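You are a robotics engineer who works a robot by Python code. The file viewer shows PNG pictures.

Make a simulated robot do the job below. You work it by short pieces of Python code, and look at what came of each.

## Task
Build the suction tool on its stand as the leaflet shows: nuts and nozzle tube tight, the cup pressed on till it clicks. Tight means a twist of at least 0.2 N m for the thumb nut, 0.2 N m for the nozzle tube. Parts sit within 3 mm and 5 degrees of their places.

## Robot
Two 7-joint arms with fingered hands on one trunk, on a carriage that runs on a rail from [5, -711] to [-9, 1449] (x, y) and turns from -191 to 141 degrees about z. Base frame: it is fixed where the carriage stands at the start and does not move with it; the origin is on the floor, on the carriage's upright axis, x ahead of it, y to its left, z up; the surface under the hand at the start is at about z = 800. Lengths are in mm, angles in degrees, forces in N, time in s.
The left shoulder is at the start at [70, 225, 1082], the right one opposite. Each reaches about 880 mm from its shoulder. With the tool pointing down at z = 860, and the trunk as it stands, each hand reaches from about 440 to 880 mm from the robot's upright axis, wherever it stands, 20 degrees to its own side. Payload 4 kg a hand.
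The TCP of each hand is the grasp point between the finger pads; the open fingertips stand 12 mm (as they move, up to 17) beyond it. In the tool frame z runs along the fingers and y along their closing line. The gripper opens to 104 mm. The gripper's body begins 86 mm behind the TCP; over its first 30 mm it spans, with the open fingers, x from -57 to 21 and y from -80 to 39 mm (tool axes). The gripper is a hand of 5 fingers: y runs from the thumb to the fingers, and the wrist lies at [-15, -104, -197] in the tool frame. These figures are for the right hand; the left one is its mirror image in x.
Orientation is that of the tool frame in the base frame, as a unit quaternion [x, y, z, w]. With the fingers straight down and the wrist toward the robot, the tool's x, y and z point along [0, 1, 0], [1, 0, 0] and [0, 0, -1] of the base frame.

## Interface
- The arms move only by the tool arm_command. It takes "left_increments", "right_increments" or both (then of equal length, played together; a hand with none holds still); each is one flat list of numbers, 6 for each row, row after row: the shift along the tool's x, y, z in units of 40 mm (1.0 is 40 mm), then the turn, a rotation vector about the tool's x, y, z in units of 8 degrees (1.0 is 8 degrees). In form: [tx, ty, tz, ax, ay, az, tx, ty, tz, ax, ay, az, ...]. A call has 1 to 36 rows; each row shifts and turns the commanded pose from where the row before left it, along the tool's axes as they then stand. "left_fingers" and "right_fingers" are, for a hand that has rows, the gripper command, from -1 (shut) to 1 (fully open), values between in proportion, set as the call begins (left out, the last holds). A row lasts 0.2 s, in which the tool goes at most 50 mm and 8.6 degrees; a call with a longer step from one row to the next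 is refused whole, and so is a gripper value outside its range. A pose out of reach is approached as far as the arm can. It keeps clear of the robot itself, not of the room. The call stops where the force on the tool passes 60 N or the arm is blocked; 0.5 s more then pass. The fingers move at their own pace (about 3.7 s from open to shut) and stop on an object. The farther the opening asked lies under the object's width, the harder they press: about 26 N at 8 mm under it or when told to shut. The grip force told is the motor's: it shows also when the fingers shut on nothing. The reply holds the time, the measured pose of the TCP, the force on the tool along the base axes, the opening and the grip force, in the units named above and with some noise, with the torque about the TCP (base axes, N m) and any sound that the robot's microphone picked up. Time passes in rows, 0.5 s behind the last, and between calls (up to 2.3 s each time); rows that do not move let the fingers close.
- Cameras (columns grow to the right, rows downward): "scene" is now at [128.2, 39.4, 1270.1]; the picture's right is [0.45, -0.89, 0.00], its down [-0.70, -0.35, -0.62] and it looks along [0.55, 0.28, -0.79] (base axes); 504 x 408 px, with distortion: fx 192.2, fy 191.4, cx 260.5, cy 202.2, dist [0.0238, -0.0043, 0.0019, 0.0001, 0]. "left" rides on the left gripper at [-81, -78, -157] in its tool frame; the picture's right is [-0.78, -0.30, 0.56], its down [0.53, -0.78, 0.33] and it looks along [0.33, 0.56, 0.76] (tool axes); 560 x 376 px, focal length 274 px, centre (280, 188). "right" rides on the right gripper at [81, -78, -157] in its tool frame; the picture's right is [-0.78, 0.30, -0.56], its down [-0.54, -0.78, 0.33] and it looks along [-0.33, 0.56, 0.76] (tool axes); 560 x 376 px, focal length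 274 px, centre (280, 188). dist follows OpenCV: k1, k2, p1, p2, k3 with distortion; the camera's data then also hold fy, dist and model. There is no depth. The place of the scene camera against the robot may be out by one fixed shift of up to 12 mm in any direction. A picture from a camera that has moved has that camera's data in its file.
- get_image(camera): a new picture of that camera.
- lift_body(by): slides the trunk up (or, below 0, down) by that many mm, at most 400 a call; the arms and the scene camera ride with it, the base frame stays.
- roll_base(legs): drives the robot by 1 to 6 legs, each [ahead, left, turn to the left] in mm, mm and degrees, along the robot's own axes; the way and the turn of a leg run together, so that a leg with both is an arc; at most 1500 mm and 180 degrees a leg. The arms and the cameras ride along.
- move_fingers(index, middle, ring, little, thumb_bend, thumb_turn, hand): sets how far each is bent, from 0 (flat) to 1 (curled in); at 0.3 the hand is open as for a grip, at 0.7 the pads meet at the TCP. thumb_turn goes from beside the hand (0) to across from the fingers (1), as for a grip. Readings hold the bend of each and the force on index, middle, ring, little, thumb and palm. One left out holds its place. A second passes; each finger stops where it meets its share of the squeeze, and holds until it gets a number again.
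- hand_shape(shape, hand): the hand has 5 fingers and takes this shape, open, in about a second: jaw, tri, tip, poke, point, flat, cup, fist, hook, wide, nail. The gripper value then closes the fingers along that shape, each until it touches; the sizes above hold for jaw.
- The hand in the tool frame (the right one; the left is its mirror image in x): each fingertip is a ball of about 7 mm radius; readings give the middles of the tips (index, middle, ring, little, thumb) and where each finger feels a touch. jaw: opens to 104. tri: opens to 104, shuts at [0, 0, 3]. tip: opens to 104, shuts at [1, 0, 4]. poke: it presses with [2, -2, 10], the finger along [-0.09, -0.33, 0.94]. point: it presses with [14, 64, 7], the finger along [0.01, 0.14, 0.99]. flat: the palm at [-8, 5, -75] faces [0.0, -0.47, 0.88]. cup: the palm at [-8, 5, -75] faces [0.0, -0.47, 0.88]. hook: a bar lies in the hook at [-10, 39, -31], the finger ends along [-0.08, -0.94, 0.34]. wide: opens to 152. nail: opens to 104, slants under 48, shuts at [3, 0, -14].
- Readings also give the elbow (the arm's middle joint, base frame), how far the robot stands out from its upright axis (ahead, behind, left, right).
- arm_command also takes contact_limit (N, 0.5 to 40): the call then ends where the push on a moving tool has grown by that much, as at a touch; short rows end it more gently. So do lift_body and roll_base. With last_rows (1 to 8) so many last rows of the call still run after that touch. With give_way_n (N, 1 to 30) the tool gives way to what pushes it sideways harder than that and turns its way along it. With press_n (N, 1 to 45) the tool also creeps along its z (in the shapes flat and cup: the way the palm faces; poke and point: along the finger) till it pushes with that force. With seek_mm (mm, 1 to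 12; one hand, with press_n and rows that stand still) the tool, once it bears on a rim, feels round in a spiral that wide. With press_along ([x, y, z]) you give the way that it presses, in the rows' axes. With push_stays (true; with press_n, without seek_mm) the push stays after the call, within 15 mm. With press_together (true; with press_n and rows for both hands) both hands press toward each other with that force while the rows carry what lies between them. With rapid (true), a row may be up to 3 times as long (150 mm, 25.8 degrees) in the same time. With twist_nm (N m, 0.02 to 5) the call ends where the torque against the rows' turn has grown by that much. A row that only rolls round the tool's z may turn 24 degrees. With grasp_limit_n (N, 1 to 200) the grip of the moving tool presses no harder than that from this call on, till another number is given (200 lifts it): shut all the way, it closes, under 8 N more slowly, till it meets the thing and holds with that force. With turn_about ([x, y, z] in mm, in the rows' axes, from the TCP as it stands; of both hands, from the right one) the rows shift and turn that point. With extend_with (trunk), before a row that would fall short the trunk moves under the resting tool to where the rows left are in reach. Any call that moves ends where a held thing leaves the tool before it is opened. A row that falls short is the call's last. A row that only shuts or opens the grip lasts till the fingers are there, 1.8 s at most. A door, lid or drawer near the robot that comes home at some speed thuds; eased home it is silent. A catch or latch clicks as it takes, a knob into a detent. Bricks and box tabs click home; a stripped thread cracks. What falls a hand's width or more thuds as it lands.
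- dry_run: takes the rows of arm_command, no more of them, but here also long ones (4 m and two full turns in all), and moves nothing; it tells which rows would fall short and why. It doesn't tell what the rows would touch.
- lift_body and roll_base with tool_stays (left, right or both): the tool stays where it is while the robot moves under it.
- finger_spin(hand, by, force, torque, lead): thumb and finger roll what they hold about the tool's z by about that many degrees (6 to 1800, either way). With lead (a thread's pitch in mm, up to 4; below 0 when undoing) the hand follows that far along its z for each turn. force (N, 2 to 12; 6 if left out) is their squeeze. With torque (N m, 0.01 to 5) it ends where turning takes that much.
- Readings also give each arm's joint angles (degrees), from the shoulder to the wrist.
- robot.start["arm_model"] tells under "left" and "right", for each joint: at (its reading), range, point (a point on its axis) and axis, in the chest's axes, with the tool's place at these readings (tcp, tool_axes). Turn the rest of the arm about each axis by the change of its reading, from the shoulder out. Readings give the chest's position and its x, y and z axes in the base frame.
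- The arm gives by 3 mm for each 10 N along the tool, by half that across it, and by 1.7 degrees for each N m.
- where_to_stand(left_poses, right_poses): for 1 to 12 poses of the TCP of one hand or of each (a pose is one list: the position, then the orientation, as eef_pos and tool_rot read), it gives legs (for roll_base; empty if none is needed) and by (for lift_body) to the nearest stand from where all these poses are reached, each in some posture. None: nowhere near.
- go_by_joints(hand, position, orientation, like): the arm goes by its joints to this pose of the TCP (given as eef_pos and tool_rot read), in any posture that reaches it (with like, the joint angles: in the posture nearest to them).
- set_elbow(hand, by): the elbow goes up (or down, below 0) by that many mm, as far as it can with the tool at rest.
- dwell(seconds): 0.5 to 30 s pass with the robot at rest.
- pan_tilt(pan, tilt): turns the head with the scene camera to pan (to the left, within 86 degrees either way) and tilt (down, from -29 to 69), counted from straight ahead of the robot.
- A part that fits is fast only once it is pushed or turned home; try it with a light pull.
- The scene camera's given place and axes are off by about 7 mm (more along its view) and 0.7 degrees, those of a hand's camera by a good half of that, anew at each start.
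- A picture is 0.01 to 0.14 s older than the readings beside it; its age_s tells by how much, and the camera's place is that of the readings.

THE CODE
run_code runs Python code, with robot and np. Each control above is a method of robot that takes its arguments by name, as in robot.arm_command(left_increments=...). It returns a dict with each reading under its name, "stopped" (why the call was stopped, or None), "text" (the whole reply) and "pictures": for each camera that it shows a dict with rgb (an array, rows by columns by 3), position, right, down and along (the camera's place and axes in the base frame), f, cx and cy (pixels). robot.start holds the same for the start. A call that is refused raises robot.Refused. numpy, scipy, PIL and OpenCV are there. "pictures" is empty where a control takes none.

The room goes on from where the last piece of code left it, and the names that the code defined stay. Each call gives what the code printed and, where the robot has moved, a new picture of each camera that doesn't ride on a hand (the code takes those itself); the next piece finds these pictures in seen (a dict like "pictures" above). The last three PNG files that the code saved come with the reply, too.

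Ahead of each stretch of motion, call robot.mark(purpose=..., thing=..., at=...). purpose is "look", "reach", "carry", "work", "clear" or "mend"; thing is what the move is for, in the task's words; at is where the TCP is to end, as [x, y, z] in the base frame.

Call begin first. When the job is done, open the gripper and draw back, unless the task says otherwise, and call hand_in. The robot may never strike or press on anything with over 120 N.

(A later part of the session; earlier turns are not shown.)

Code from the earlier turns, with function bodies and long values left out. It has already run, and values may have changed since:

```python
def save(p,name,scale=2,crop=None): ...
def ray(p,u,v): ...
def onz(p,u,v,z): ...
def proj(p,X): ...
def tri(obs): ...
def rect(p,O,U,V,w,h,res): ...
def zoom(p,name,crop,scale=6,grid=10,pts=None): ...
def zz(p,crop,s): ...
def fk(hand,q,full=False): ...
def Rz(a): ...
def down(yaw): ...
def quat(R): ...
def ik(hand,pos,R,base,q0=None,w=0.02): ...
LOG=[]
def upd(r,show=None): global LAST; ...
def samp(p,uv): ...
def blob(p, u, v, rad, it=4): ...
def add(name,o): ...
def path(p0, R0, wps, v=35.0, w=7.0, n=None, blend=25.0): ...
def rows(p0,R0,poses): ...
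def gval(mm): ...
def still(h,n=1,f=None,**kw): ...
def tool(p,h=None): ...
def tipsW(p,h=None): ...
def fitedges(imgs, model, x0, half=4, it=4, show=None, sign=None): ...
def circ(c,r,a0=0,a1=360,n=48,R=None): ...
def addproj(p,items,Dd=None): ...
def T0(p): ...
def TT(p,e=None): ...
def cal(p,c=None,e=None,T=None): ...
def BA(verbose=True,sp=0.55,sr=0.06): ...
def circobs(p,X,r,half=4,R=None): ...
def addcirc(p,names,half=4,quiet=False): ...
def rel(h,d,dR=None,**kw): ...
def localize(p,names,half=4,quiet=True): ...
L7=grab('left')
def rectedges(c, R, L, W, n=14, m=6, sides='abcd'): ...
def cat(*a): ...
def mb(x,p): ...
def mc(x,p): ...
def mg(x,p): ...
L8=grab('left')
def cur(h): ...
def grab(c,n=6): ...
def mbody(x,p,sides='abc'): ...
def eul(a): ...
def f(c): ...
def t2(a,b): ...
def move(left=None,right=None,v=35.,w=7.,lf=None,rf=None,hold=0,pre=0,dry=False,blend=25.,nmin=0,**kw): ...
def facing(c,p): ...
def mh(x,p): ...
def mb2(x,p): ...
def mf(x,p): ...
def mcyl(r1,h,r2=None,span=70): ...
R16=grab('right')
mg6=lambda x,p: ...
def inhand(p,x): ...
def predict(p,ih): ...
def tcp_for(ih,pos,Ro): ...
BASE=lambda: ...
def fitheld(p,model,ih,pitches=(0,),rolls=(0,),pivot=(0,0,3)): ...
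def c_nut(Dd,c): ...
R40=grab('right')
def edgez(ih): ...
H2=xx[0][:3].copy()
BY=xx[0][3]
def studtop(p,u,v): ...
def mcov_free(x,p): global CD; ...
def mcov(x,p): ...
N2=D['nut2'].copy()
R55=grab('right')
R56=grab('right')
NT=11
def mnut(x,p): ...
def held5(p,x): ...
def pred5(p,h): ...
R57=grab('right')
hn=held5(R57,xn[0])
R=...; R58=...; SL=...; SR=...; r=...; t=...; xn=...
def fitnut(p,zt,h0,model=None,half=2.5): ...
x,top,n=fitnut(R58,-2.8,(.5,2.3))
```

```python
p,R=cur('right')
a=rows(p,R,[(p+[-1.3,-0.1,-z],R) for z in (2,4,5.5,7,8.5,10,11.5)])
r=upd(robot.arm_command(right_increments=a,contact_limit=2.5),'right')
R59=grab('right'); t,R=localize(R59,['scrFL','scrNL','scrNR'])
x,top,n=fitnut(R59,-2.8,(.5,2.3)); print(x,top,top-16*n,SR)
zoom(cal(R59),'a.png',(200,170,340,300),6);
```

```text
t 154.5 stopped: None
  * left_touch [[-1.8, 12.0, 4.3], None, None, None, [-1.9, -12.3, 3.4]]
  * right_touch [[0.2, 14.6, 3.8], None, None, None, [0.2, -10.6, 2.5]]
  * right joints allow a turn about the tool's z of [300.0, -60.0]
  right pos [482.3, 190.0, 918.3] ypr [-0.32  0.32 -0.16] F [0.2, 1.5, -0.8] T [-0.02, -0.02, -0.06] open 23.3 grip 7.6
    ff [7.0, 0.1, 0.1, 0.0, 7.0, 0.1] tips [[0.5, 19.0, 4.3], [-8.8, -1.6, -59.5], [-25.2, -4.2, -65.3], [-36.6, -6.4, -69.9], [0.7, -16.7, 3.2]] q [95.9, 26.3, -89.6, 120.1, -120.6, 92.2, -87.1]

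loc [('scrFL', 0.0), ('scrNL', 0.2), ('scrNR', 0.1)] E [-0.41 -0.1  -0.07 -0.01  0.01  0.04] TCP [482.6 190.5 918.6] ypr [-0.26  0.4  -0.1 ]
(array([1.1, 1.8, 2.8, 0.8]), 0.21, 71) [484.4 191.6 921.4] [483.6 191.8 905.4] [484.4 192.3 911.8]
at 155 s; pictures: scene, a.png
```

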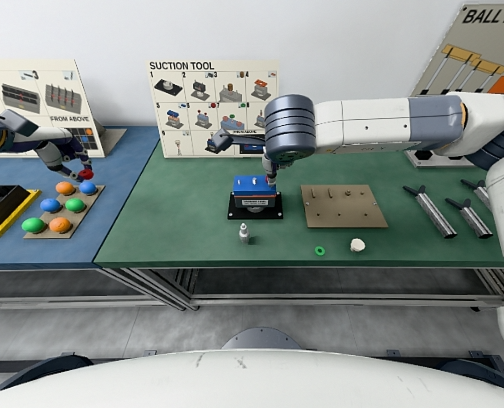

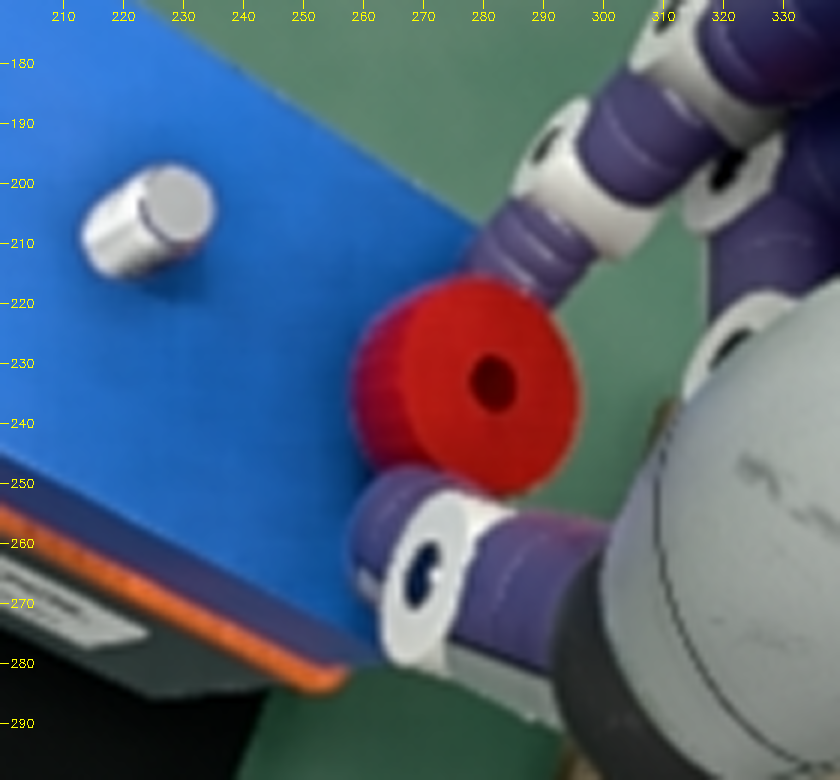

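```python
robot.mark(purpose='work',thing='thumb nut',at=[483.5,191.8,915])
p,R=cur('right')
a=rows(p,R,[(p+[0.9,1.0,-z],R) for z in (0.8,1.8,2.8,3.8,4.8)])
r=upd(robot.arm_command(right_increments=a,contact_limit=3),'right')
R60=grab('right'); t,R=localize(R60,['scrFL','scrNL','scrNR'])
x,top,n=fitnut(R60,-2.8,(.5,2.3)); print(x,top,top-16*n,SR)
```

```text
t 155.6 stopped: stopped in row 3 (right hand): the force on the tool changed by as much as was asked; the commanded pose now lies on the row's line, as far along as the tool got
  * left_touch [[-2.0, 11.9, 4.1], None, None, None, [-1.4, -12.3, 2.1]]
  * right_touch [[-0.2, 14.5, 2.8], None, None, None, [1.2, -12.5, 3.5]]
  * right joints allow a turn about the tool's z of [300.0, -60.0]
  * stopped in row 3 (right hand) the force on the tool changed by as much as was asked; the commanded pose now lies on the row's line, as far along as the tool got
  right pos [483.3, 189.6, 918.0] ypr [-0.32  0.32 -0.16] F [-1.7, -1.3, 0.4] T [-0.01, -0.01, -0.02] open 23.3 grip 7.9
    ff [6.4, 0.1, 0.0, 0.0, 7.9, 0.1] tips [[0.2, 18.5, 2.6], [-8.8, -1.6, -59.5], [-25.2, -4.2, -65.3], [-36.6, -6.4, -69.9], [0.0, -17.2, 3.2]] q [95.8, 26.1, -89.7, 119.8, -120.6, 92.2, -87.2]

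loc [('scrFL', 0.2), ('scrNL', 0.0), ('scrNR', 0.1)] E [-0.26  0.75  0.06  0.    0.01  0.04] TCP [483.1 190.9 918.4] ypr [-0.19  0.32 -0.06]
(array([0.4, 1.5, 1.9, 1.2]), 0.25, 72) [484.6 191.3 921.2] [484.1 191.7 905.2] [484.4 192.3 911.8]
at 156 s; pictures: scene
```

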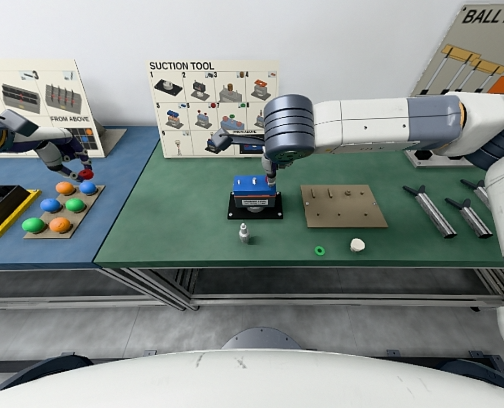

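```python
r=robot.finger_spin(hand='right',by=360,lead=1.0,torque=0.3); upd(r,'right'); print(r['text'][-600:])
R61=grab('right'); t,R=localize(R61,['scrFL','scrNL','scrNR'])
def nutz(p,S,z0):
    best=None
    for z in np.arange(z0-4,z0+4.1,2):
        x=fitedges([cal(p)],lambda x,q:mnut(np.r_[S[:2],x[0],0,0],q),[z],half=2.5,it=5)
        if best is None or x[2]/(x[1]+.3)>best[2]/(best[1]+.3): best=x
    return best
print(nutz(R60,SR,921),nutz(R61,SR,920))
zoom(cal(R61),'a.png',(200,170,340,300),6);
```

```text
t 174.2 stopped: None
  * left_touch [[-1.1, 11.6, 3.9], None, None, None, [-1.6, -12.7, 2.7]]
  * fingers rolled 358.0
  * strokes 9
  right pos [483.7, 190.9, 916.0] ypr [-0.32  0.4  -0.08] F [0.3, 0.0, -0.7] T [-0.03, -0.01, 0.0] open 30.7 grip 0.0
    ff [0.0, 0.0, 0.1, 0.0, 0.0, 0.0] tips [[4.9, 21.6, 3.5], [-8.9, -2.0, -51.8], [-25.3, -4.8, -59.1], [-37.0, -7.5, -65.0], [-4.4, -21.3, 2.6]] q [95.7, 26.0, -89.8, 119.8, -120.7, 92.1, -87.1]
 0.97, 0.99, 0.61, 1.0]
right_finger forces: [0.0, 0.0, 0.1, 0.0, 0.0, 0.0]
right_fingertips: [[4.9, 21.6, 3.5], [-8.9, -2.0, -51.8], [-25.3, -4.8, -59.1], [-37.0, -7.5, -65.0], [-4.4, -21.3, 2.6]]
right_joint angles: [95.7, 26.0, -89.8, 119.8, -120.7, 92.1, -87.1]
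right_elbow: [379.4, -143.9, 1116.2]
trunk travel left (down, up): [-577.0, 363.0]
robot x, y, heading: [-1.2, 213.8, -0.4]
stands out: [533.0, 228.0, 1456.0, 1147.0]
chest position: [-1.6, 214.6, 1082.6]
chest axes: [[1.0, -0.006, 0.0], [0.006, 1.0, 0.0], [0.0, 0.0, 1.0]]
head pan, tilt: [0.1, 52.0]
fingers rolled: 358.0
strokes: 9

loc [('scrFL', 0.1), ('scrNL', 0.0), ('scrNR', 0.2)] E [ 0.04 -0.19  0.3  -0.01  0.    0.02] TCP [483.6 191.5 917.1] ypr [-0.19  0.36 -0.09]
(array([922.3]), 0.49, 82) (array([920.3]), 0.35, 91)
at 174 s; pictures: scene, a.png
```

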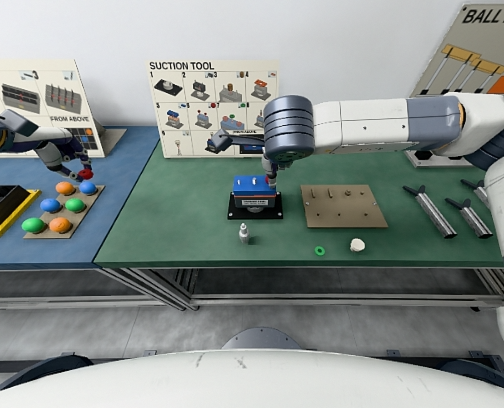

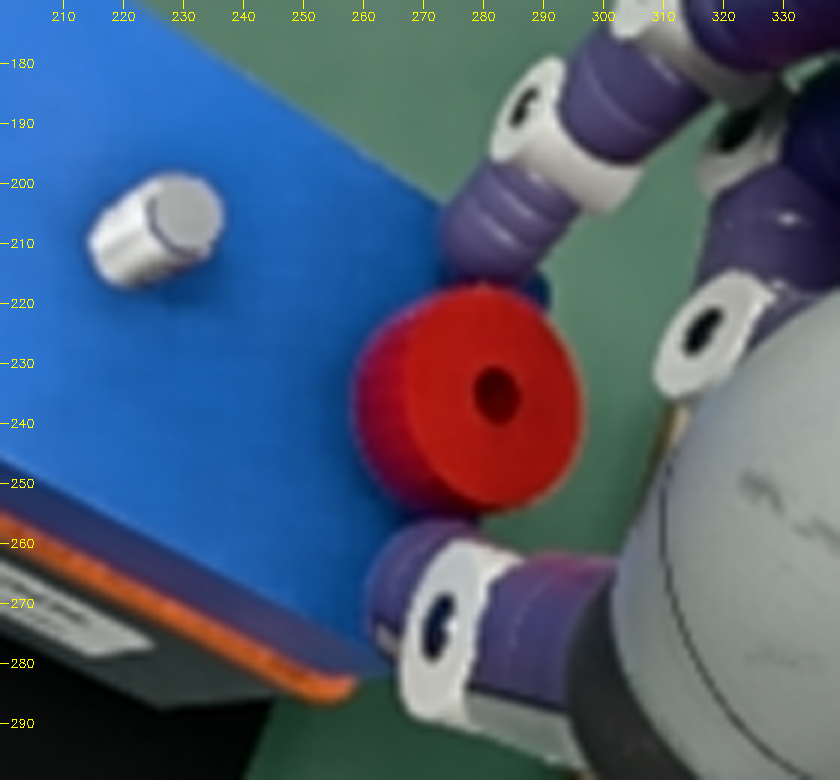

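```python
r=robot.finger_spin(hand='right',by=1080,lead=1.0,torque=0.3); upd(r,'right'); print(r['text'][r['text'].find('head pan'):])
R62=grab('right'); t,R=localize(R62,['scrFL','scrNL','scrNR'])
print(nutz(R62,SR,918))
zoom(cal(R62),'a.png',(200,170,340,300),6);
```

```text
t 235.8 stopped: it turns too hard, or the strokes slip, at about 0.14 N m
  * left_mean force [0.01, -0.06, -0.23]
  * left_touch [[-2.4, 11.9, 4.1], None, None, None, [-1.9, -13.4, 3.4]]
  * right_mean force [0.04, 0.93, 0.16]
  * right_touch [None, None, None, None, [5.0, -23.7, 6.0]]
  * fingers rolled 928.0
  * strokes 22
  right pos [468.9, 206.2, 913.5] ypr [-174.73    0.32    0.01] F [1.7, -0.1, 1.0] T [0.0, -0.02, 0.02] open 35.6 grip 0.1
    ff [0.1, 0.0, 0.0, 0.1, 1.6, 0.0] tips [[-0.3, 24.5, 3.7], [-9.6, -2.4, -46.9], [-25.2, -6.8, -55.5], [-36.0, -9.0, -62.2], [-0.2, -26.2, 3.4]] q [103.5, 7.4, -106.4, 71.9, -42.3, 101.8, 56.1]
head pan, tilt: [0.1, 52.0]
fingers rolled: 928.0
strokes: 22
stopped: it turns too hard, or the strokes slip, at about 0.14 N m

loc [('scrFL', 0.1), ('scrNR', 0.1)] E [ 0.56  0.28  0.18  0.01 -0.01  0.01] TCP [469.7 205.3 913.1] ypr [-174.77    0.31    0.01]
(array([916.9]), 0.5, 73)
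at 236 s; pictures: scene, a.png
```

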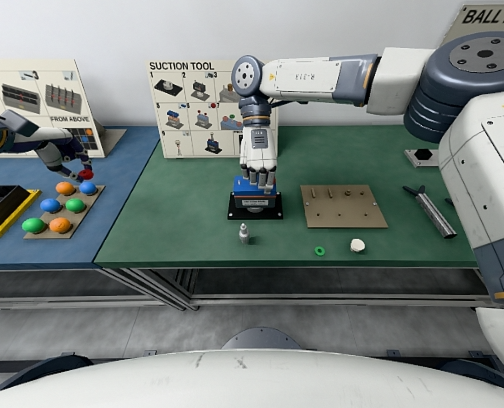

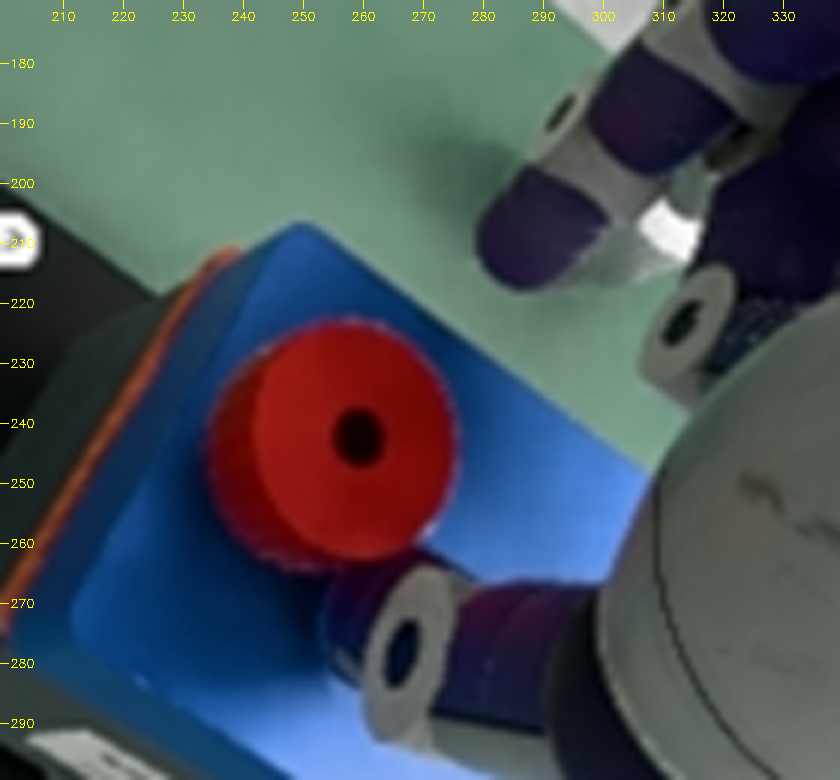

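```python
save(R62,'a.png',2)
q=cal(R62)
print(fitedges([cal(R62)],mnut,np.r_[SR[:2],917.5,0,0],half=3,it=5))
print(fitedges([cal(R61)],mnut,np.r_[SR[:2],920,0,0],half=3,it=5))
print([ (k,v) for k,v in LOG[-1].items() if 'bend' in k or 'shape' in k])
print(LOG[-1]['text'])
```

```text
(array([483.6, 191.9, 916.5,  -2.5,  -0.9]), 0.11, 95)
(array([484.8, 191.3, 918.9,   0.2,   2.1]), 0.2, 91)
[('left_shape', 'tip'), ('left_bend', [0.63, 1.0, 1.0, 1.0, 0.61, 1.0]), ('right_shape', 'tip'), ('right_bend', [0.56, 0.93, 0.95, 0.97, 0.57, 1.0])]
time_s: 235.8
left_eef_pos: [468.5, 632.3, 953.8]
left_tool_rot: [0.706, 0.708, 0.001, -0.001]
left_ft_force: [0.0, -0.1, -0.2]
left_mean force: [0.01, -0.06, -0.23]
left_wrist_torque: [0.01, -0.01, -0.01]
left_opening: 19.2
left_grip_force: 8.1
left_shape: tip
left_bend: [0.63, 1.0, 1.0, 1.0, 0.61, 1.0]
left_finger forces: [7.7, 0.0, 0.0, 0.0, 7.5, 0.0]
left_fingertips: [[-1.3, 16.3, 3.9], [9.1, -1.6, -58.3], [24.3, -5.4, -66.8], [36.7, -5.5, -70.3], [-0.2, -18.6, 2.9]]
left_touch: [[-2.4, 11.9, 4.1], -, -, -, [-1.9, -13.4, 3.4]]
left_joint angles: [76.5, 92.1, -64.0, 119.8, 78.4, -68.2, 30.6]
left_elbow: [78.1, 780.0, 1090.5]
right_eef_pos: [468.9, 206.2, 913.5]
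right_tool_rot: [0.739, -0.674, 0.002, -0.002]
right_ft_force: [1.7, -0.1, 1.0]
right_mean force: [0.04, 0.93, 0.16]
right_wrist_torque: [0.0, -0.02, 0.02]
right_opening: 35.6
right_grip_force: 0.1
right_shape: tip
right_bend: [0.56, 0.93, 0.95, 0.97, 0.57, 1.0]
right_finger forces: [0.1, 0.0, 0.0, 0.1, 1.6, 0.0]
right_fingertips: [[-0.3, 24.5, 3.7], [-9.6, -2.4, -46.9], [-25.2, -6.8, -55.5], [-36.0, -9.0, -62.2], [-0.2, -26.2, 3.4]]
right_touch: [-, -, -, -, [5.0, -23.7, 6.0]]
right_joint angles: [103.5, 7.4, -106.4, 71.9, -42.3, 101.8, 56.1]
right_elbow: [398.6, -37.0, 1156.1]
trunk travel left (down, up): [-578.0, 362.0]
robot x, y, heading: [-1.2, 213.8, -0.4]
stands out: [634.0, 228.0, 1456.0, 1147.0]
chest position: [-0.6, 214.5, 1083.1]
chest axes: [[1.0, -0.006, -0.0001], [0.006, 1.0, -0.0001], [0.0001, 0.0001, 1.0]]
head pan, tilt: [0.1, 52.0]
fingers rolled: 928.0
strokes: 22
stopped: it turns too hard, or the strokes slip, at about 0.14 N m
at 236 s; pictures: a.png
```

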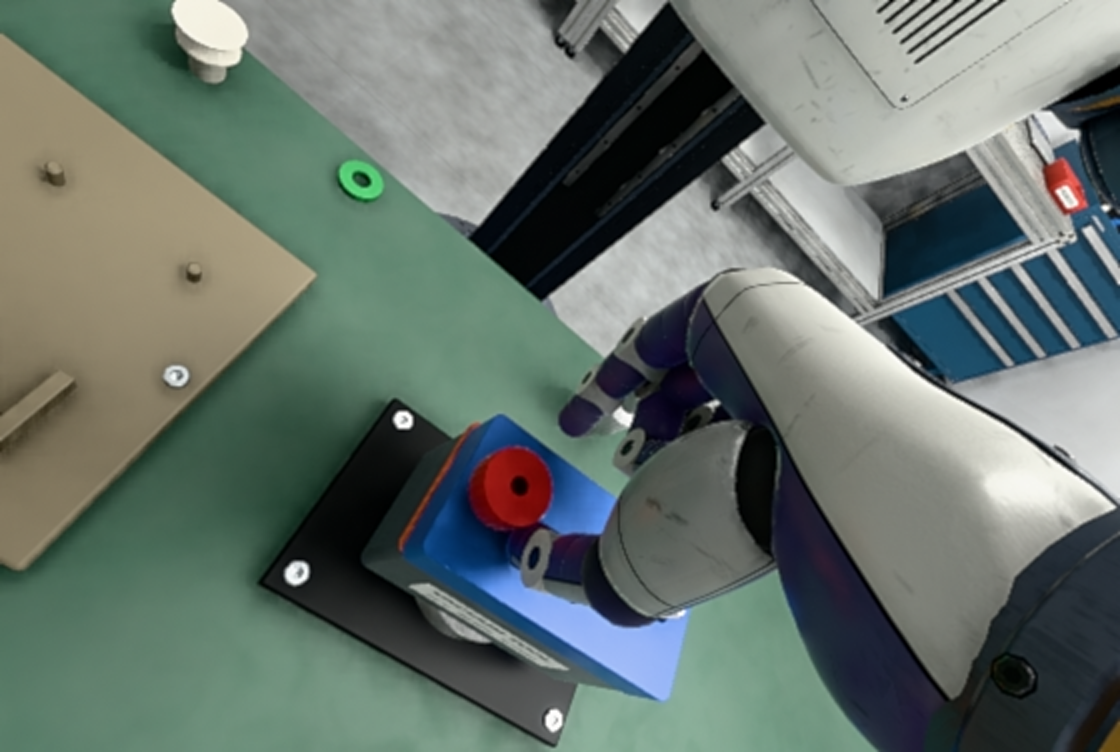

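```python
robot.mark(purpose='reach',thing='thumb nut',at=[484.3,192.2,916])
NR=np.array([484.3,192.2,917.3])
r=move(right=[(cur('right')[0]+[1,1,18],cur('right')[1]),(NR+[0,0,24],down(-166))],v=18,blend=8,grasp_limit_n=200)
upd(robot.hand_shape(shape='tri',hand='right'))
p,R=cur('right')
ps=[(p,R@Rz(-a)) for a in np.cumsum([12,20,22,22,22,22,20,12])]
ps+=path(*ps[-1],[(NR+[0,0,19],down(-10))],n=1)
A_=[0. if abs(a)<1e-9 else a for a in rows(p,R,ps)]
print(robot.dry_run(right_increments=A_)['text'][:100])
r=upd(robot.arm_command(right_increments=A_,right_fingers=gval(38)),'right')
R63=grab('right'); t,R=localize(R63,['scrFL','scrNL','scrNR'])
print(nutz(R63,SR,918),R.T@(NR-t))
print(fitedges([cal(R62),cal(R63)],mnut,np.r_[SR[:2],917.5,0,0],half=3,it=5))
zoom(cal(R63),'a.png',(100,150,340,330),4);
```

```text
t 237.1 stopped: None
  * left_touch [[-2.6, 11.9, 3.2], None, None, None, [-2.6, -14.1, 2.9]]
  * right joints allow a turn about the tool's z of [140.0, -230.0]
  right pos [481.8, 191.5, 941.9] ypr [-166.19    0.11   -0.23] F [0.9, -0.1, -0.3] T [-0.01, 0.0, -0.02] open 36.4 grip 0.1
    ff [0.0, 0.1, 0.0, 0.0, 0.0, 0.0] tips [[-0.3, 24.5, 3.7], [-9.6, -2.4, -46.9], [-25.2, -6.8, -55.5], [-36.0, -9.0, -62.2], [0.6, -24.9, 2.1]] q [105.3, 6.2, -105.1, 67.7, -44.1, 109.9, 47.6]
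t 238.0 stopped: None
  * left_touch [[-2.1, 11.3, 3.6], None, None, None, [-2.2, -13.7, 3.1]]
every row is in reach
right fingertips at the last pose, as now bent (base frame): [[544.0, 190.0, 9
t 240.3 stopped: None
  * left_touch [[-2.0, 10.8, 4.2], None, None, None, [-1.8, -14.4, 2.6]]
  * right joints allow a turn about the tool's z of [290.0, -70.0]
  right pos [485.6, 192.5, 935.2] ypr [-9.98 -0.04 -0.48] F [0.5, 0.0, 0.1] T [-0.02, 0.01, 0.03] open 36.9 grip 0.0
    ff [0.1, 0.0, 0.0, 0.0, 0.0, 0.0] tips [[7.8, 25.1, 4.4], [-8.3, 26.5, 4.7], [-25.6, -6.9, -55.2], [-35.3, -7.8, -61.9], [-0.4, -25.1, 2.4]] q [118.9, 19.0, -109.9, 117.1, -106.0, 79.8, -71.1]

loc [('scrFL', 0.2), ('scrNL', 0.1), ('scrNR', 0.2)] E [-0.17  0.16  0.11 -0.    0.01  0.02] TCP [485.6 192.7 935.6] ypr [-9.93 -0.09 -0.44]
(array([919.2]), 0.5, 80) [-0.6 -1.2 18.3]
(array([484.1, 191.3, 917.9,  -1.3,  -1.8]), 0.2, 184)
at 240 s; pictures: scene, a.png
```

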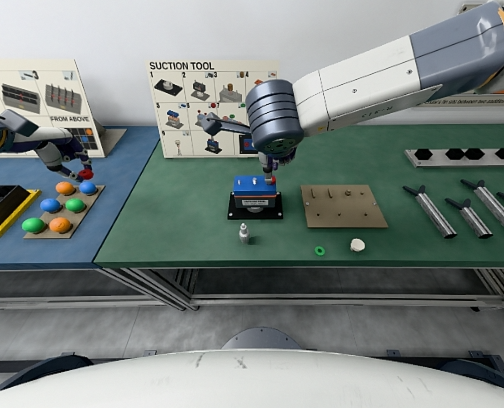

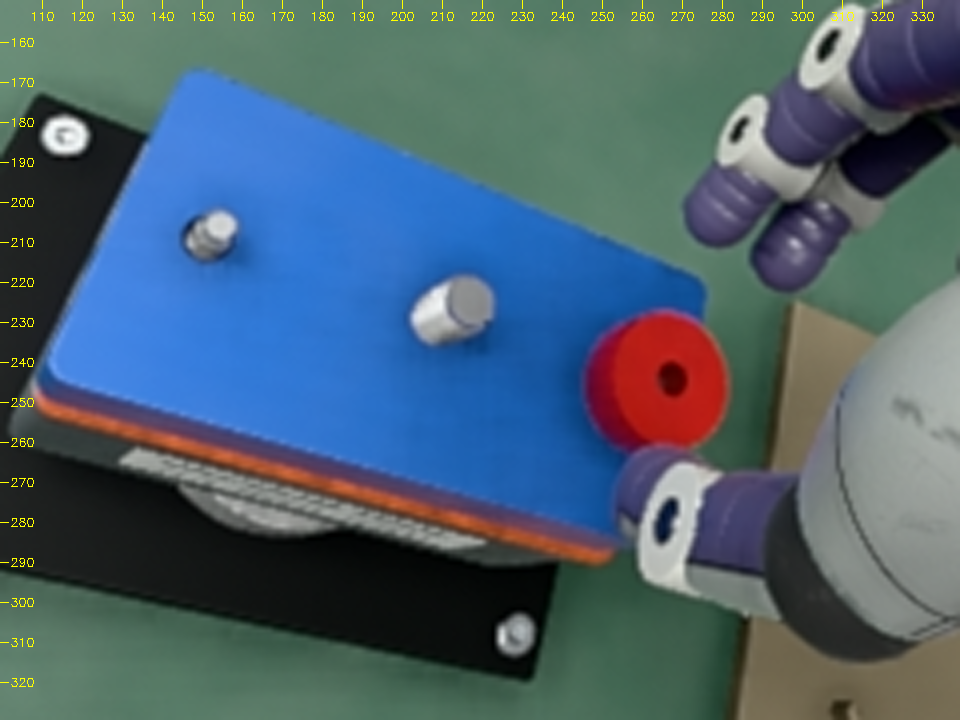

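```python
NR=np.array([484.1,191.4,917.8])
r=move(right=[(np.r_[NR[:2]+[0,-.3],916.2],down(-10))],v=10)
r=still('right',3,f=0,grasp_limit_n=200)
R64=grab('right'); t,R=localize(R64,['scrFL','scrNL','scrNR']); print(R.T@(NR-t))
```

```text
t 241.5 stopped: None
  * left_touch [[-1.5, 10.9, 4.0], None, None, None, [-1.8, -14.5, 3.0]]
  * right joints allow a turn about the tool's z of [290.0, -70.0]
  right pos [482.2, 190.2, 915.7] ypr [-9.98  0.1   0.24] F [0.1, 0.2, -0.1] T [0.0, 0.01, -0.02] open 36.9 grip 0.1
    ff [0.0, 0.0, 0.0, 0.1, 0.0, 0.0] tips [[7.8, 25.1, 4.4], [-8.3, 26.5, 4.7], [-25.6, -6.9, -55.2], [-35.3, -7.8, -61.9], [-0.4, -25.1, 2.4]] q [117.0, 19.2, -111.3, 118.4, -108.8, 79.0, -68.6]
t 243.3 stopped: None
  * left_mean force [-0.02, -0.1, -0.22]
  * left_touch [[-3.1, 11.4, 4.5], None, None, None, [-1.4, -13.7, 3.4]]
  * right_mean force [-0.36, -0.06, 0.17]
  * right_touch [[7.2, 12.4, 2.9], [-8.1, 11.7, 3.3], None, None, [-0.2, -10.7, 2.2]]
  * right joints allow a turn about the tool's z of [290.0, -70.0]
  right pos [482.0, 190.5, 915.4] ypr [-9.98  0.18  0.15] F [-0.4, -0.1, 0.7] T [0.0, 0.0, 0.08] open 17.6 grip 26.0
    ff [9.9, 11.0, 0.0, 0.0, 22.8, 0.0] tips [[8.9, 16.6, 3.2], [-9.9, 14.2, 2.7], [-24.6, -6.7, -63.2], [-35.4, -6.6, -68.0], [0.2, -16.4, 2.2]] q [117.0, 19.2, -111.4, 118.4, -108.9, 79.0, -68.6]

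loc [('scrFL', 0.3), ('scrNL', 0.1), ('scrNR', 0.1)] E [ 0.27  0.07 -0.05 -0.01 -0.    0.02] TCP [482.7 190.7 915.9] ypr [-10.03   0.1    0.17]
[ 1.   1.2 -1.9]
at 243 s; pictures: scene
```

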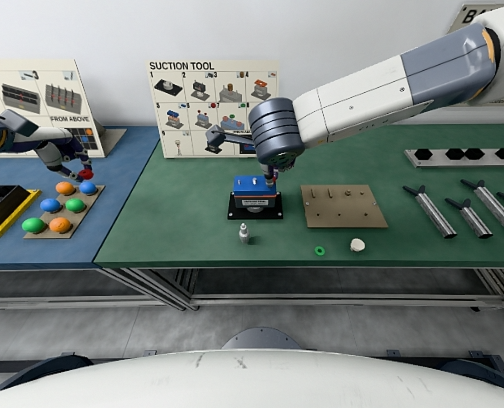

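```python
def twist(h,step,n,nm,about,hold=0,**kw):
    a={h+'_increments':[0,0,0,0,0,step/8]*n+[0.]*6*hold}
    if nm: kw['twist_nm']=nm
    return upd(robot.arm_command(**a,turn_about=list(map(float,about)),**kw),h)
robot.mark(purpose='work',thing='thumb nut',at=[483,191,916])
r=twist('right',2.5,18,0.24,[0.3,1.4,0])
R65=grab('right'); t,R=localize(R65,['scrFL','scrNL','scrNR']); print(R.T@(NR-t))
zoom(cal(R65),'a.png',(100,150,340,330),4);
```

```text
t 250.2 stopped: stopped in row 18 (right hand): the torque grew by the amount asked; the commanded pose is now the measured one
  * left_touch [[-2.3, 10.1, 4.0], None, None, None, [-2.3, -13.2, 2.8]]
  * right_touch [[8.8, 12.8, 4.6], [-6.8, 7.3, 4.3], None, None, [2.2, -12.6, 3.4]]
  * right joints allow a turn about the tool's z of [240.0, -120.0]
  * stopped in row 18 (right hand) the torque grew by the amount asked; the commanded pose is now the measured one
  right pos [483.6, 189.6, 916.7] ypr [-54.62  -0.14   0.07] F [-5.5, -1.8, 1.0] T [0.04, -0.02, 0.27] open 14.8 grip 26.2
    ff [18.6, 6.6, 0.1, 0.0, 26.0, 0.1] tips [[9.9, 16.8, 3.8], [-10.6, 9.2, 2.5], [-25.3, -5.1, -64.2], [-37.4, -5.6, -70.7], [0.9, -16.3, 1.0]] q [114.8, 6.8, -109.9, 102.9, -90.3, 99.6, -35.8]

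loc [('scrFL', 0.1)] E [-0.33  1.85 -0.02  0.01  0.01  0.01] TCP [483.2 191.5 918.2] ypr [-54.6   -0.13   0.08]
[0.7 0.5 0.4]
at 250 s; pictures: scene, a.png
```

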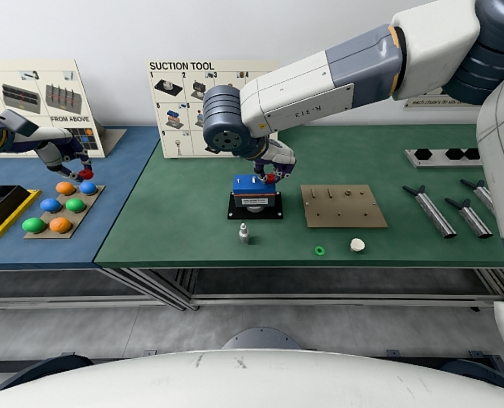

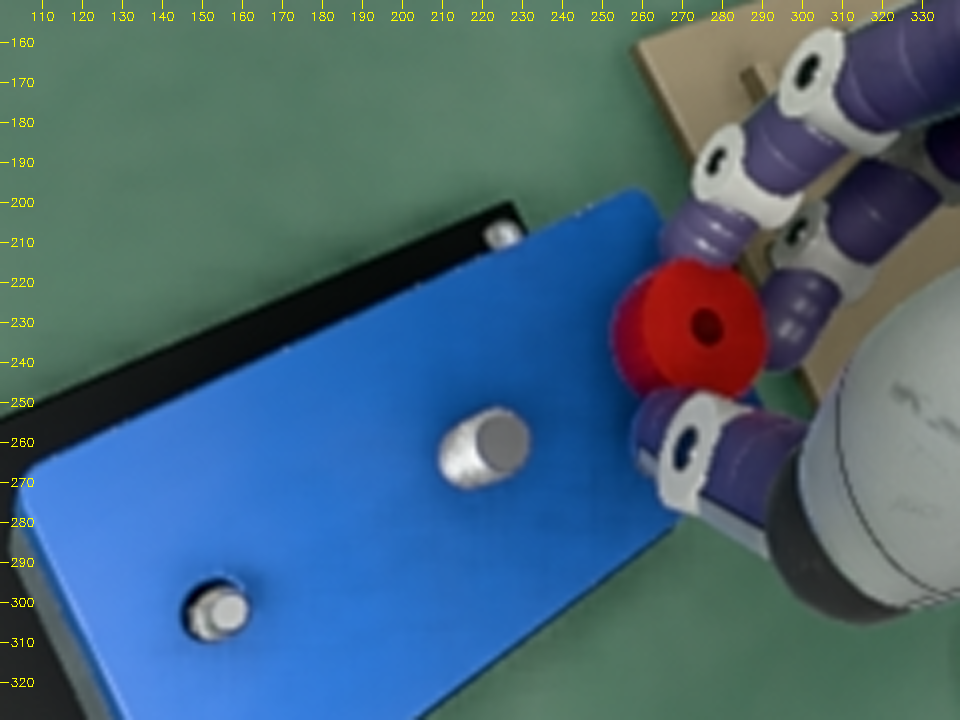

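```python
L10=grab('left'); 
xL,top,n=fitnut(L10,-0.5,(-2.2,-1.5),half=3); t,R=TT(L10); print('left nut',xL,R.T@n, fitnut(L7,-0.5,(-2.2,-1.8))[0])
robot.mark(purpose='clear',thing='thumb nut',at=[483,190,945])
r=rel('right',[0,0,28],rf=34,pre=1,v=25)
R66=grab('right'); t,R=localize(R66,['scrFL','scrNL','scrNR','scrFR'])
lw=[([478,520,965],down(5)),([484,300,965],down(18)),(SL+[0,0,16+8]-down(20)@[xL[0][0],xL[0][1],-.5],down(20))]
rw=[([450,90,955],down(-62)),([400,-10,935],down(-70))]
move(left=lw,right=rw,dry=True)
zoom(R66,'a.png',(60,150,340,376),4);zoom(L10,'b.png',(220,170,360,310),5);
```

```text
left nut (array([-2.8, -0.5,  9.7,  7.1]), 0.21, 56) [-0.1  0.2 -1. ] (array([-2.8, -0.9,  3.9,  3.3]), 0.32, 60)
t 252.6 stopped: None
  * left_touch [[-1.7, 11.0, 3.9], None, None, None, [-1.7, -14.0, 3.1]]
  * right joints allow a turn about the tool's z of [250.0, -120.0]
  right pos [486.1, 191.5, 945.2] ypr [-55.09  -0.03   0.11] F [-0.3, 0.2, -0.4] T [0.02, -0.04, -0.02] open 36.4 grip 0.1
    ff [0.1, 0.0, 0.1, 0.0, 0.0, 0.0] tips [[8.1, 24.9, 3.8], [-9.3, 24.3, 3.2], [-24.9, -6.4, -55.0], [-36.3, -7.9, -61.4], [1.7, -25.0, 3.0]] q [117.1, 7.2, -107.9, 101.5, -88.2, 101.6, -37.9]

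loc [('scrFL', 0.1), ('scrFR', 0.1)] E [ 0.36  0.44 -0.22  0.01 -0.01 -0.01] TCP [486.5 192.2 945.8] ypr [-55.16  -0.05   0.12]
12 rows; every row is in reach
at 253 s; pictures: scene, a.png, b.png
```

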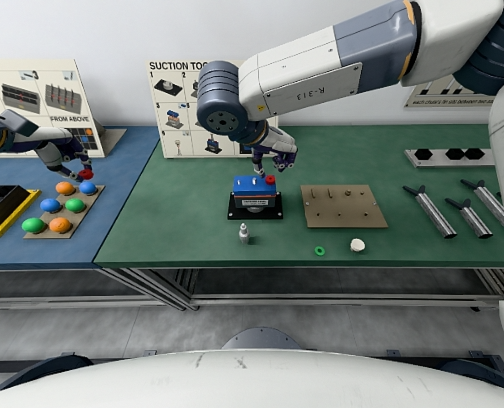

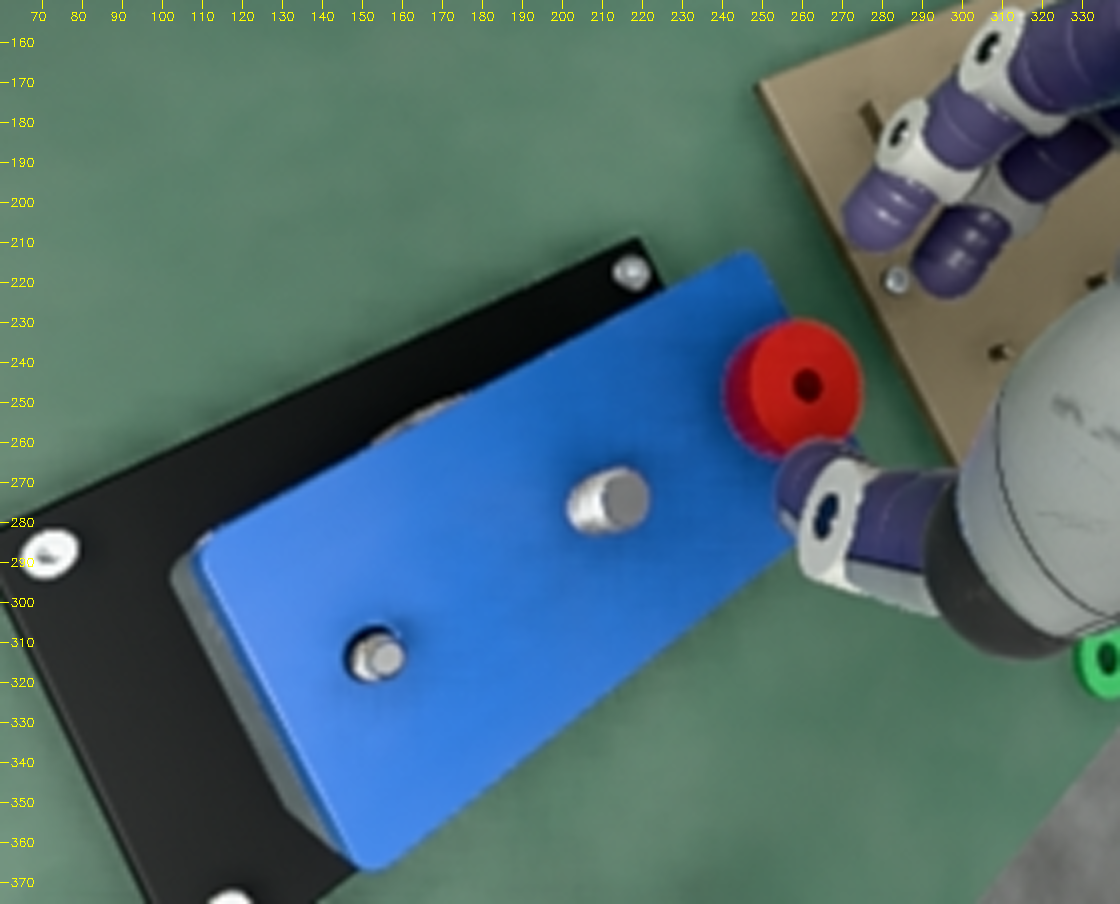

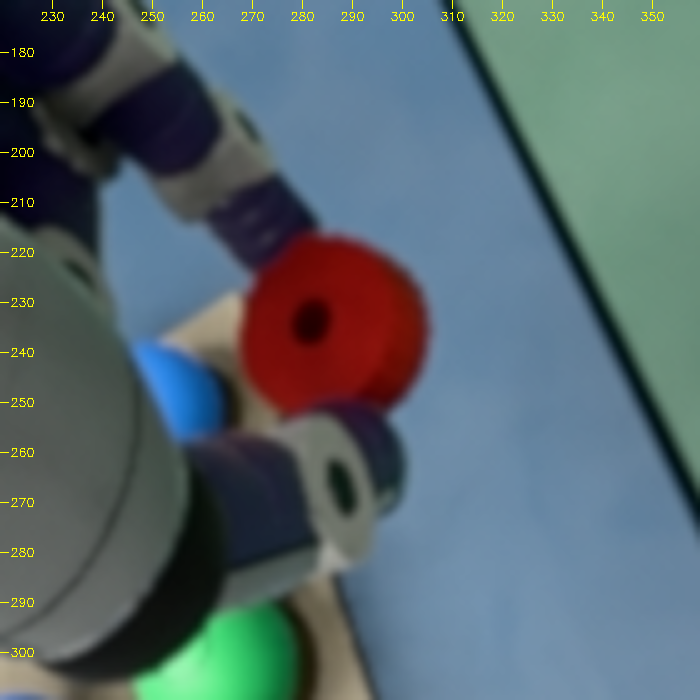

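```python
xs=fitedges([cal(R66),cal(R63)],lambda x,p:circ(x[:3],x[3],n=24),[*SL,2.3],half=2);print('left stud',xs,SL)
for p in (R58,R63,R66): print(fitedges([cal(p)],lambda x,p:circ([x[0],x[1],911.8],x[2],n=24),[*SL[:2],2.3],half=2))
for p in (R63,R66): print('centre stud',fitedges([cal(p)],lambda x,p:circ([x[0],x[1],916.3],x[2],n=24),[485,232.7,4.5],half=2))
robot.mark(purpose='carry',thing='thumb nut',at=[*map(float,SL[:2]),921.])
r=move(left=lw,right=rw)
L11=grab('left'); t,R=localize(L11,['scrFL','scrNL','scrNR','scrFR'],quiet=False)
R67=grab('right')
save(L11,'a.png',2); save(R67,'b.png',2)
```

```text
left stud (array([483.4, 273.9, 910.1,   2.8]), 0.25, 31) [483.8 274.3 911.8]
(array([484.1, 274. ,   2.1]), 0.09, 24)
(array([483.4, 273.2,   2.1]), 0.0, 24)
(array([483.6, 274.7,   3. ]), 0.16, 14)
centre stud (array([484.6, 232.3,   4.5]), 0.09, 22)
centre stud (array([484.4, 232.6,   4.5]), 0.18, 20)
t 255.4 stopped: None
  * left_touch [[-1.3, 11.0, 4.1], None, None, None, [-2.1, -13.7, 2.8]]
  * left joints allow a turn about the tool's z of [260.0, -100.0]
  * right joints allow a turn about the tool's z of [230.0, -30.0]
  left pos [481.4, 277.9, 934.8] ypr [19.54 -0.05  0.32] F [0.7, 0.3, -0.5] T [0.0, -0.01, -0.05] open 19.2 grip 8.2
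    ff [7.8, 0.0, 0.0, 0.0, 7.6, 0.0] tips [[-1.3, 16.3, 3.9], [9.1, -1.6, -58.3], [24.3, -5.4, -66.8], [36.7, -5.5, -70.3], [-0.2, -18.6, 2.9]] q [102.5, 27.5, -93.2, 120.6, 66.4, -100.6, 110.1]
  right pos [396.4, -10.6, 933.7] ypr [-69.49   0.09   0.13] F [-0.2, 0.4, -0.8] T [-0.02, 0.02, 0.01] open 36.4 grip 0.0
    ff [0.1, 0.0, 0.1, 0.0, 0.0, 0.0] tips [[8.1, 24.9, 3.8], [-9.3, 24.3, 3.2], [-24.9, -6.4, -55.0], [-36.3, -7.9, -61.4], [1.7, -25.0, 3.0]] q [127.4, 39.5, -119.4, 133.6, -87.8, 101.8, -26.3]
scrFL -; scrNL [-1.1  0.2  5. ] 0.09; scrNR [-1.2  0.1  4.8] 0.19; scrFR [-1.2  0.1  4.8] 0.1; 
loc [('scrNL', 0.0), ('scrNR', 0.1), ('scrFR', 0.0)] E [ 1.11 -0.11  0.01 -0.   -0.01  0.02] TCP [482.3 277.6 935.1] ypr [19.54 -0.05  0.19]
at 255 s; pictures: scene, a.png, b.png
```

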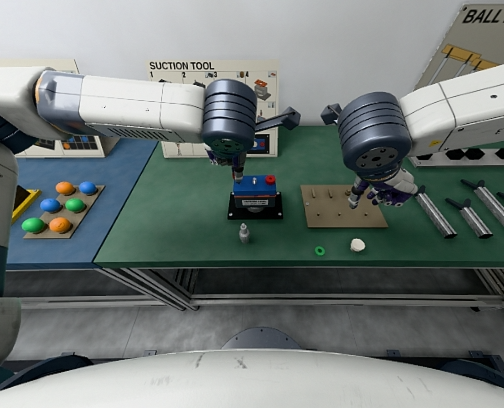

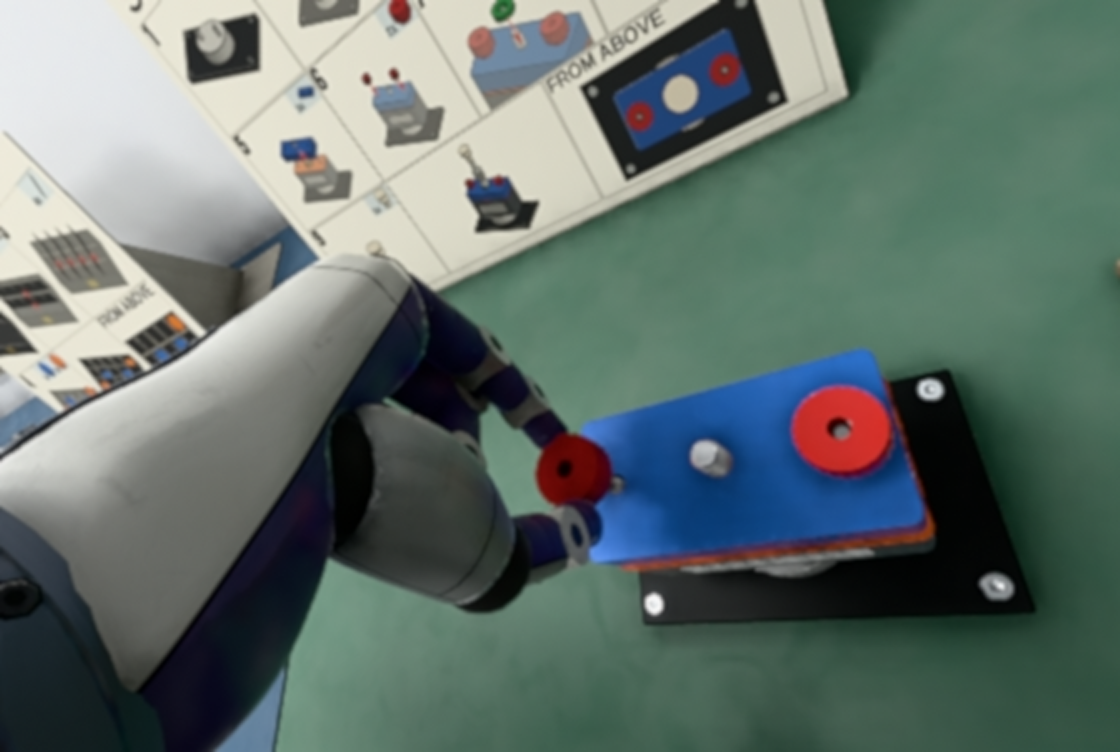

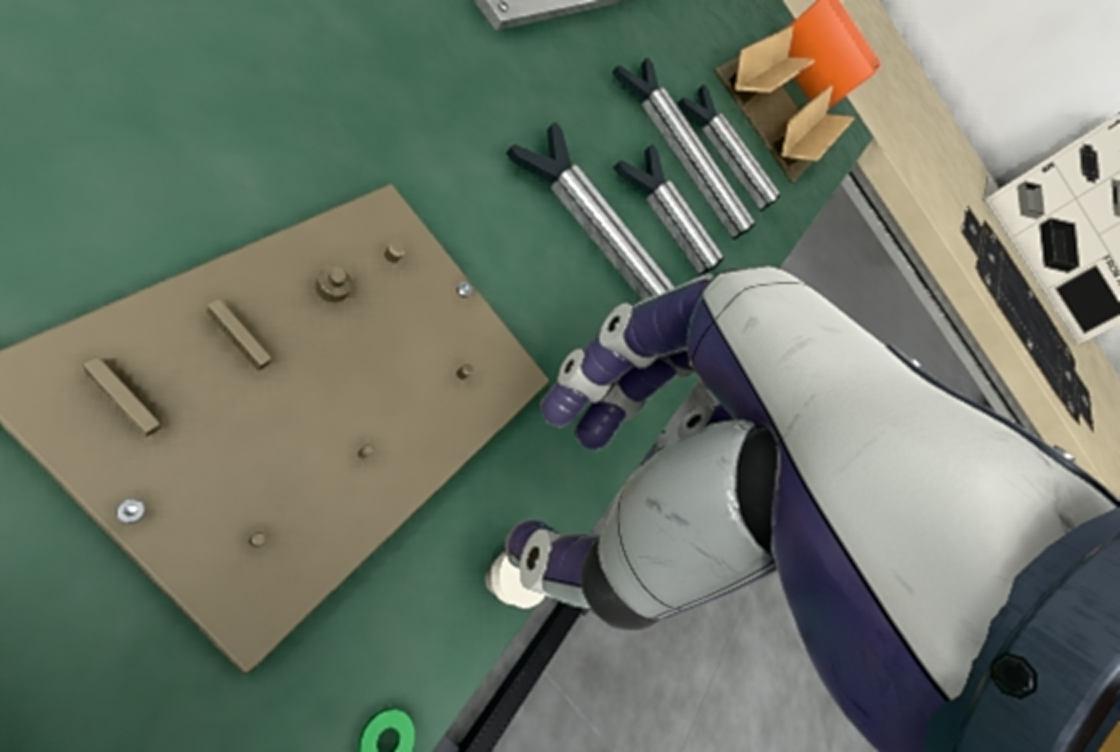

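```python
q=cal(L11)
print('right nut seen left',fitedges([q],lambda x,p:circ([x[0],x[1],917.7],x[2]),[484,191.4,13]), fitedges([q,cal(R66),cal(R62)],lambda x,p:circ(x[:3],x[3]),[484,191.4,917.7,13]))
t,R=TT(L11)
def msil(x,p):
    # silhouette of the disc plus the bore; x: tool x,y, tilt about y,x, radius
    top=t+R@[x[0],x[1],-.5]; Rr=eul([0,x[2],x[3]]); a=facing(top,p)
    return cat(circ(top,x[4],a+100,a+235,24,R=Rr),circ(top,3,R=Rr,n=24),circ(top-Rr@[0,0,10.3],x[4],a-25,a+80,24,R=Rr))
for p in (L8,L10,L11):
    t,R=TT(p); z=fitedges([cal(p)],msil,[-2.6,-.8,0,0,12.7],half=2.5,it=5); print(z, R.T@eul([0,*z[0][2:4]])[:,2]*57.3)
top=t+R@[*z[0][:2],-.5]; n=eul([0,*z[0][2:4]])[:,2]; print(top,top-16*n)
SL=np.array([483.6,273.7,911.8])
zoom(q,'a.png',(250,200,330,275),12,pts=np.r_[msil(z[0],q)[0],circ(SL-[0,0,10.2],3,n=10)[0]]);
```

```text
right nut seen left (array([484.6, 192. ,  12.7]), 0.1, 48) (array([484.5, 191.8, 918.3,  12.7]), 0.23, 122)
(array([-2.5, -1. ,  1.1, -0.6, 12.1]), 0.09, 72) [  0.7   1.2 -57.3]
(array([-2.8, -0.6,  2.1, -0.6, 12.1]), 0.1, 71) [  0.8   2.2 -57.3]
(array([-2.8, -0.6,  1.8, -1.7, 12.2]), 0.19, 70) [  1.2   2.3 -57.2]
[482.7 274.8 935.6] [482.2 274.3 919.6]
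at 255 s; pictures: a.png
```

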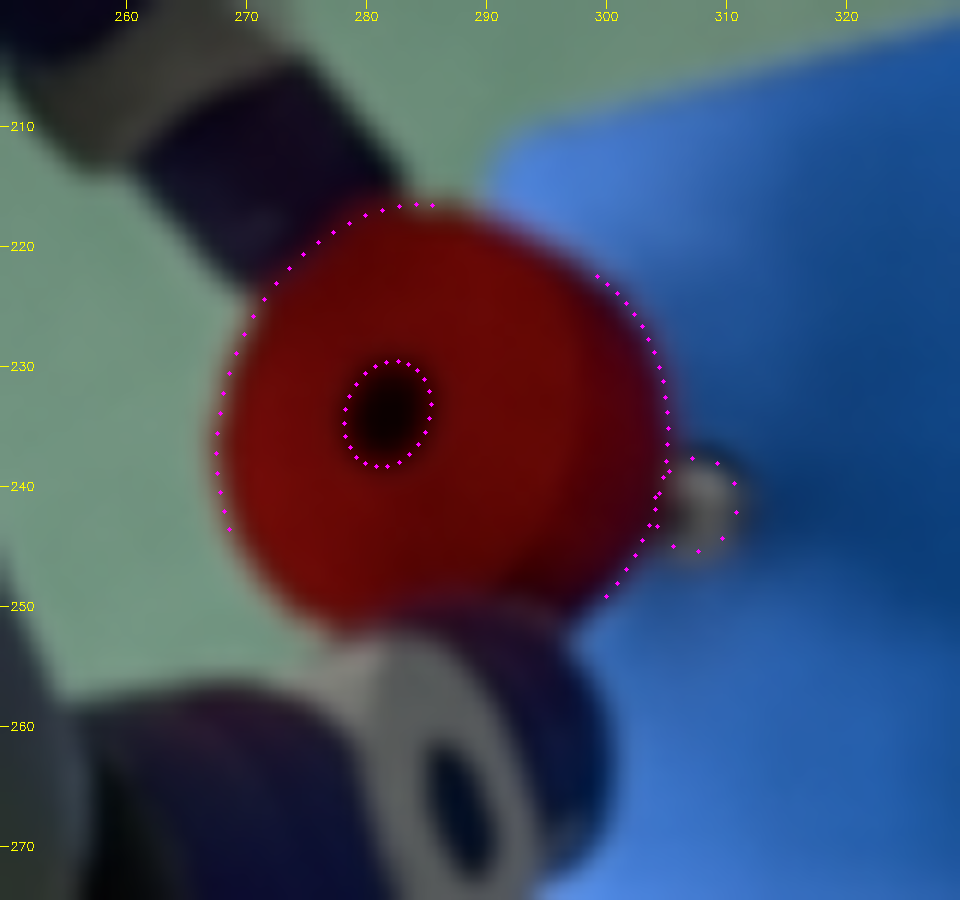

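```python
p,R=cur('left')
a=rows(p,R,[(p+[1.4,-0.8,-z],R) for z in (2.5,5,7,8.5,10,11.5,13,14.5,16)])
r=upd(robot.arm_command(left_increments=a,contact_limit=3),'left')
L12=grab('left'); t,R=localize(L12,['scrNL','scrNR','scrFR'])
z=fitedges([cal(L12)],msil,[-2.6,-.8,0,0,12.4],half=2.5,it=5); top=t+R@[*z[0][:2],-.5]; n=eul([0,*z[0][2:4]])[:,2]; print(z,top,top-16*n)
zoom(cal(L12),'a.png',(240,180,360,290),7);
```

```text
t 257.3 stopped: stopped in row 7 (left hand): the force on the tool changed by as much as was asked; the commanded pose now lies on the row's line, as far along as the tool got
  * left_touch [[-1.4, 11.4, 4.1], None, None, None, [-1.8, -14.1, 2.8]]
  * left joints allow a turn about the tool's z of [260.0, -100.0]
  * stopped in row 7 (left hand) the force on the tool changed by as much as was asked; the commanded pose now lies on the row's line, as far along as the tool got
  left pos [483.2, 277.8, 925.4] ypr [20.04  0.04  0.25] F [-1.2, 0.1, 0.5] T [0.0, 0.03, -0.01] open 19.3 grip 7.8
    ff [7.4, 0.0, 0.0, 0.1, 8.2, 0.1] tips [[-1.3, 16.3, 3.9], [9.1, -1.6, -58.3], [24.3, -5.4, -66.8], [36.7, -5.5, -70.3], [-1.1, -20.1, 2.6]] q [101.3, 27.3, -93.9, 120.4, 65.1, -100.4, 110.7]

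loc [('scrNL', 0.1), ('scrNR', 0.0), ('scrFR', 0.1)] E [ 0.09 -0.28 -0.3  -0.   -0.   -0.  ] TCP [483.5 277.2 925.4] ypr [20.07  0.02  0.21]
(array([-3.3, -0.7,  4.4, -1.5, 12.3]), 0.21, 72) [484.  273.9 925.9] [482.8 273.5 910. ]
at 257 s; pictures: scene, a.png
```

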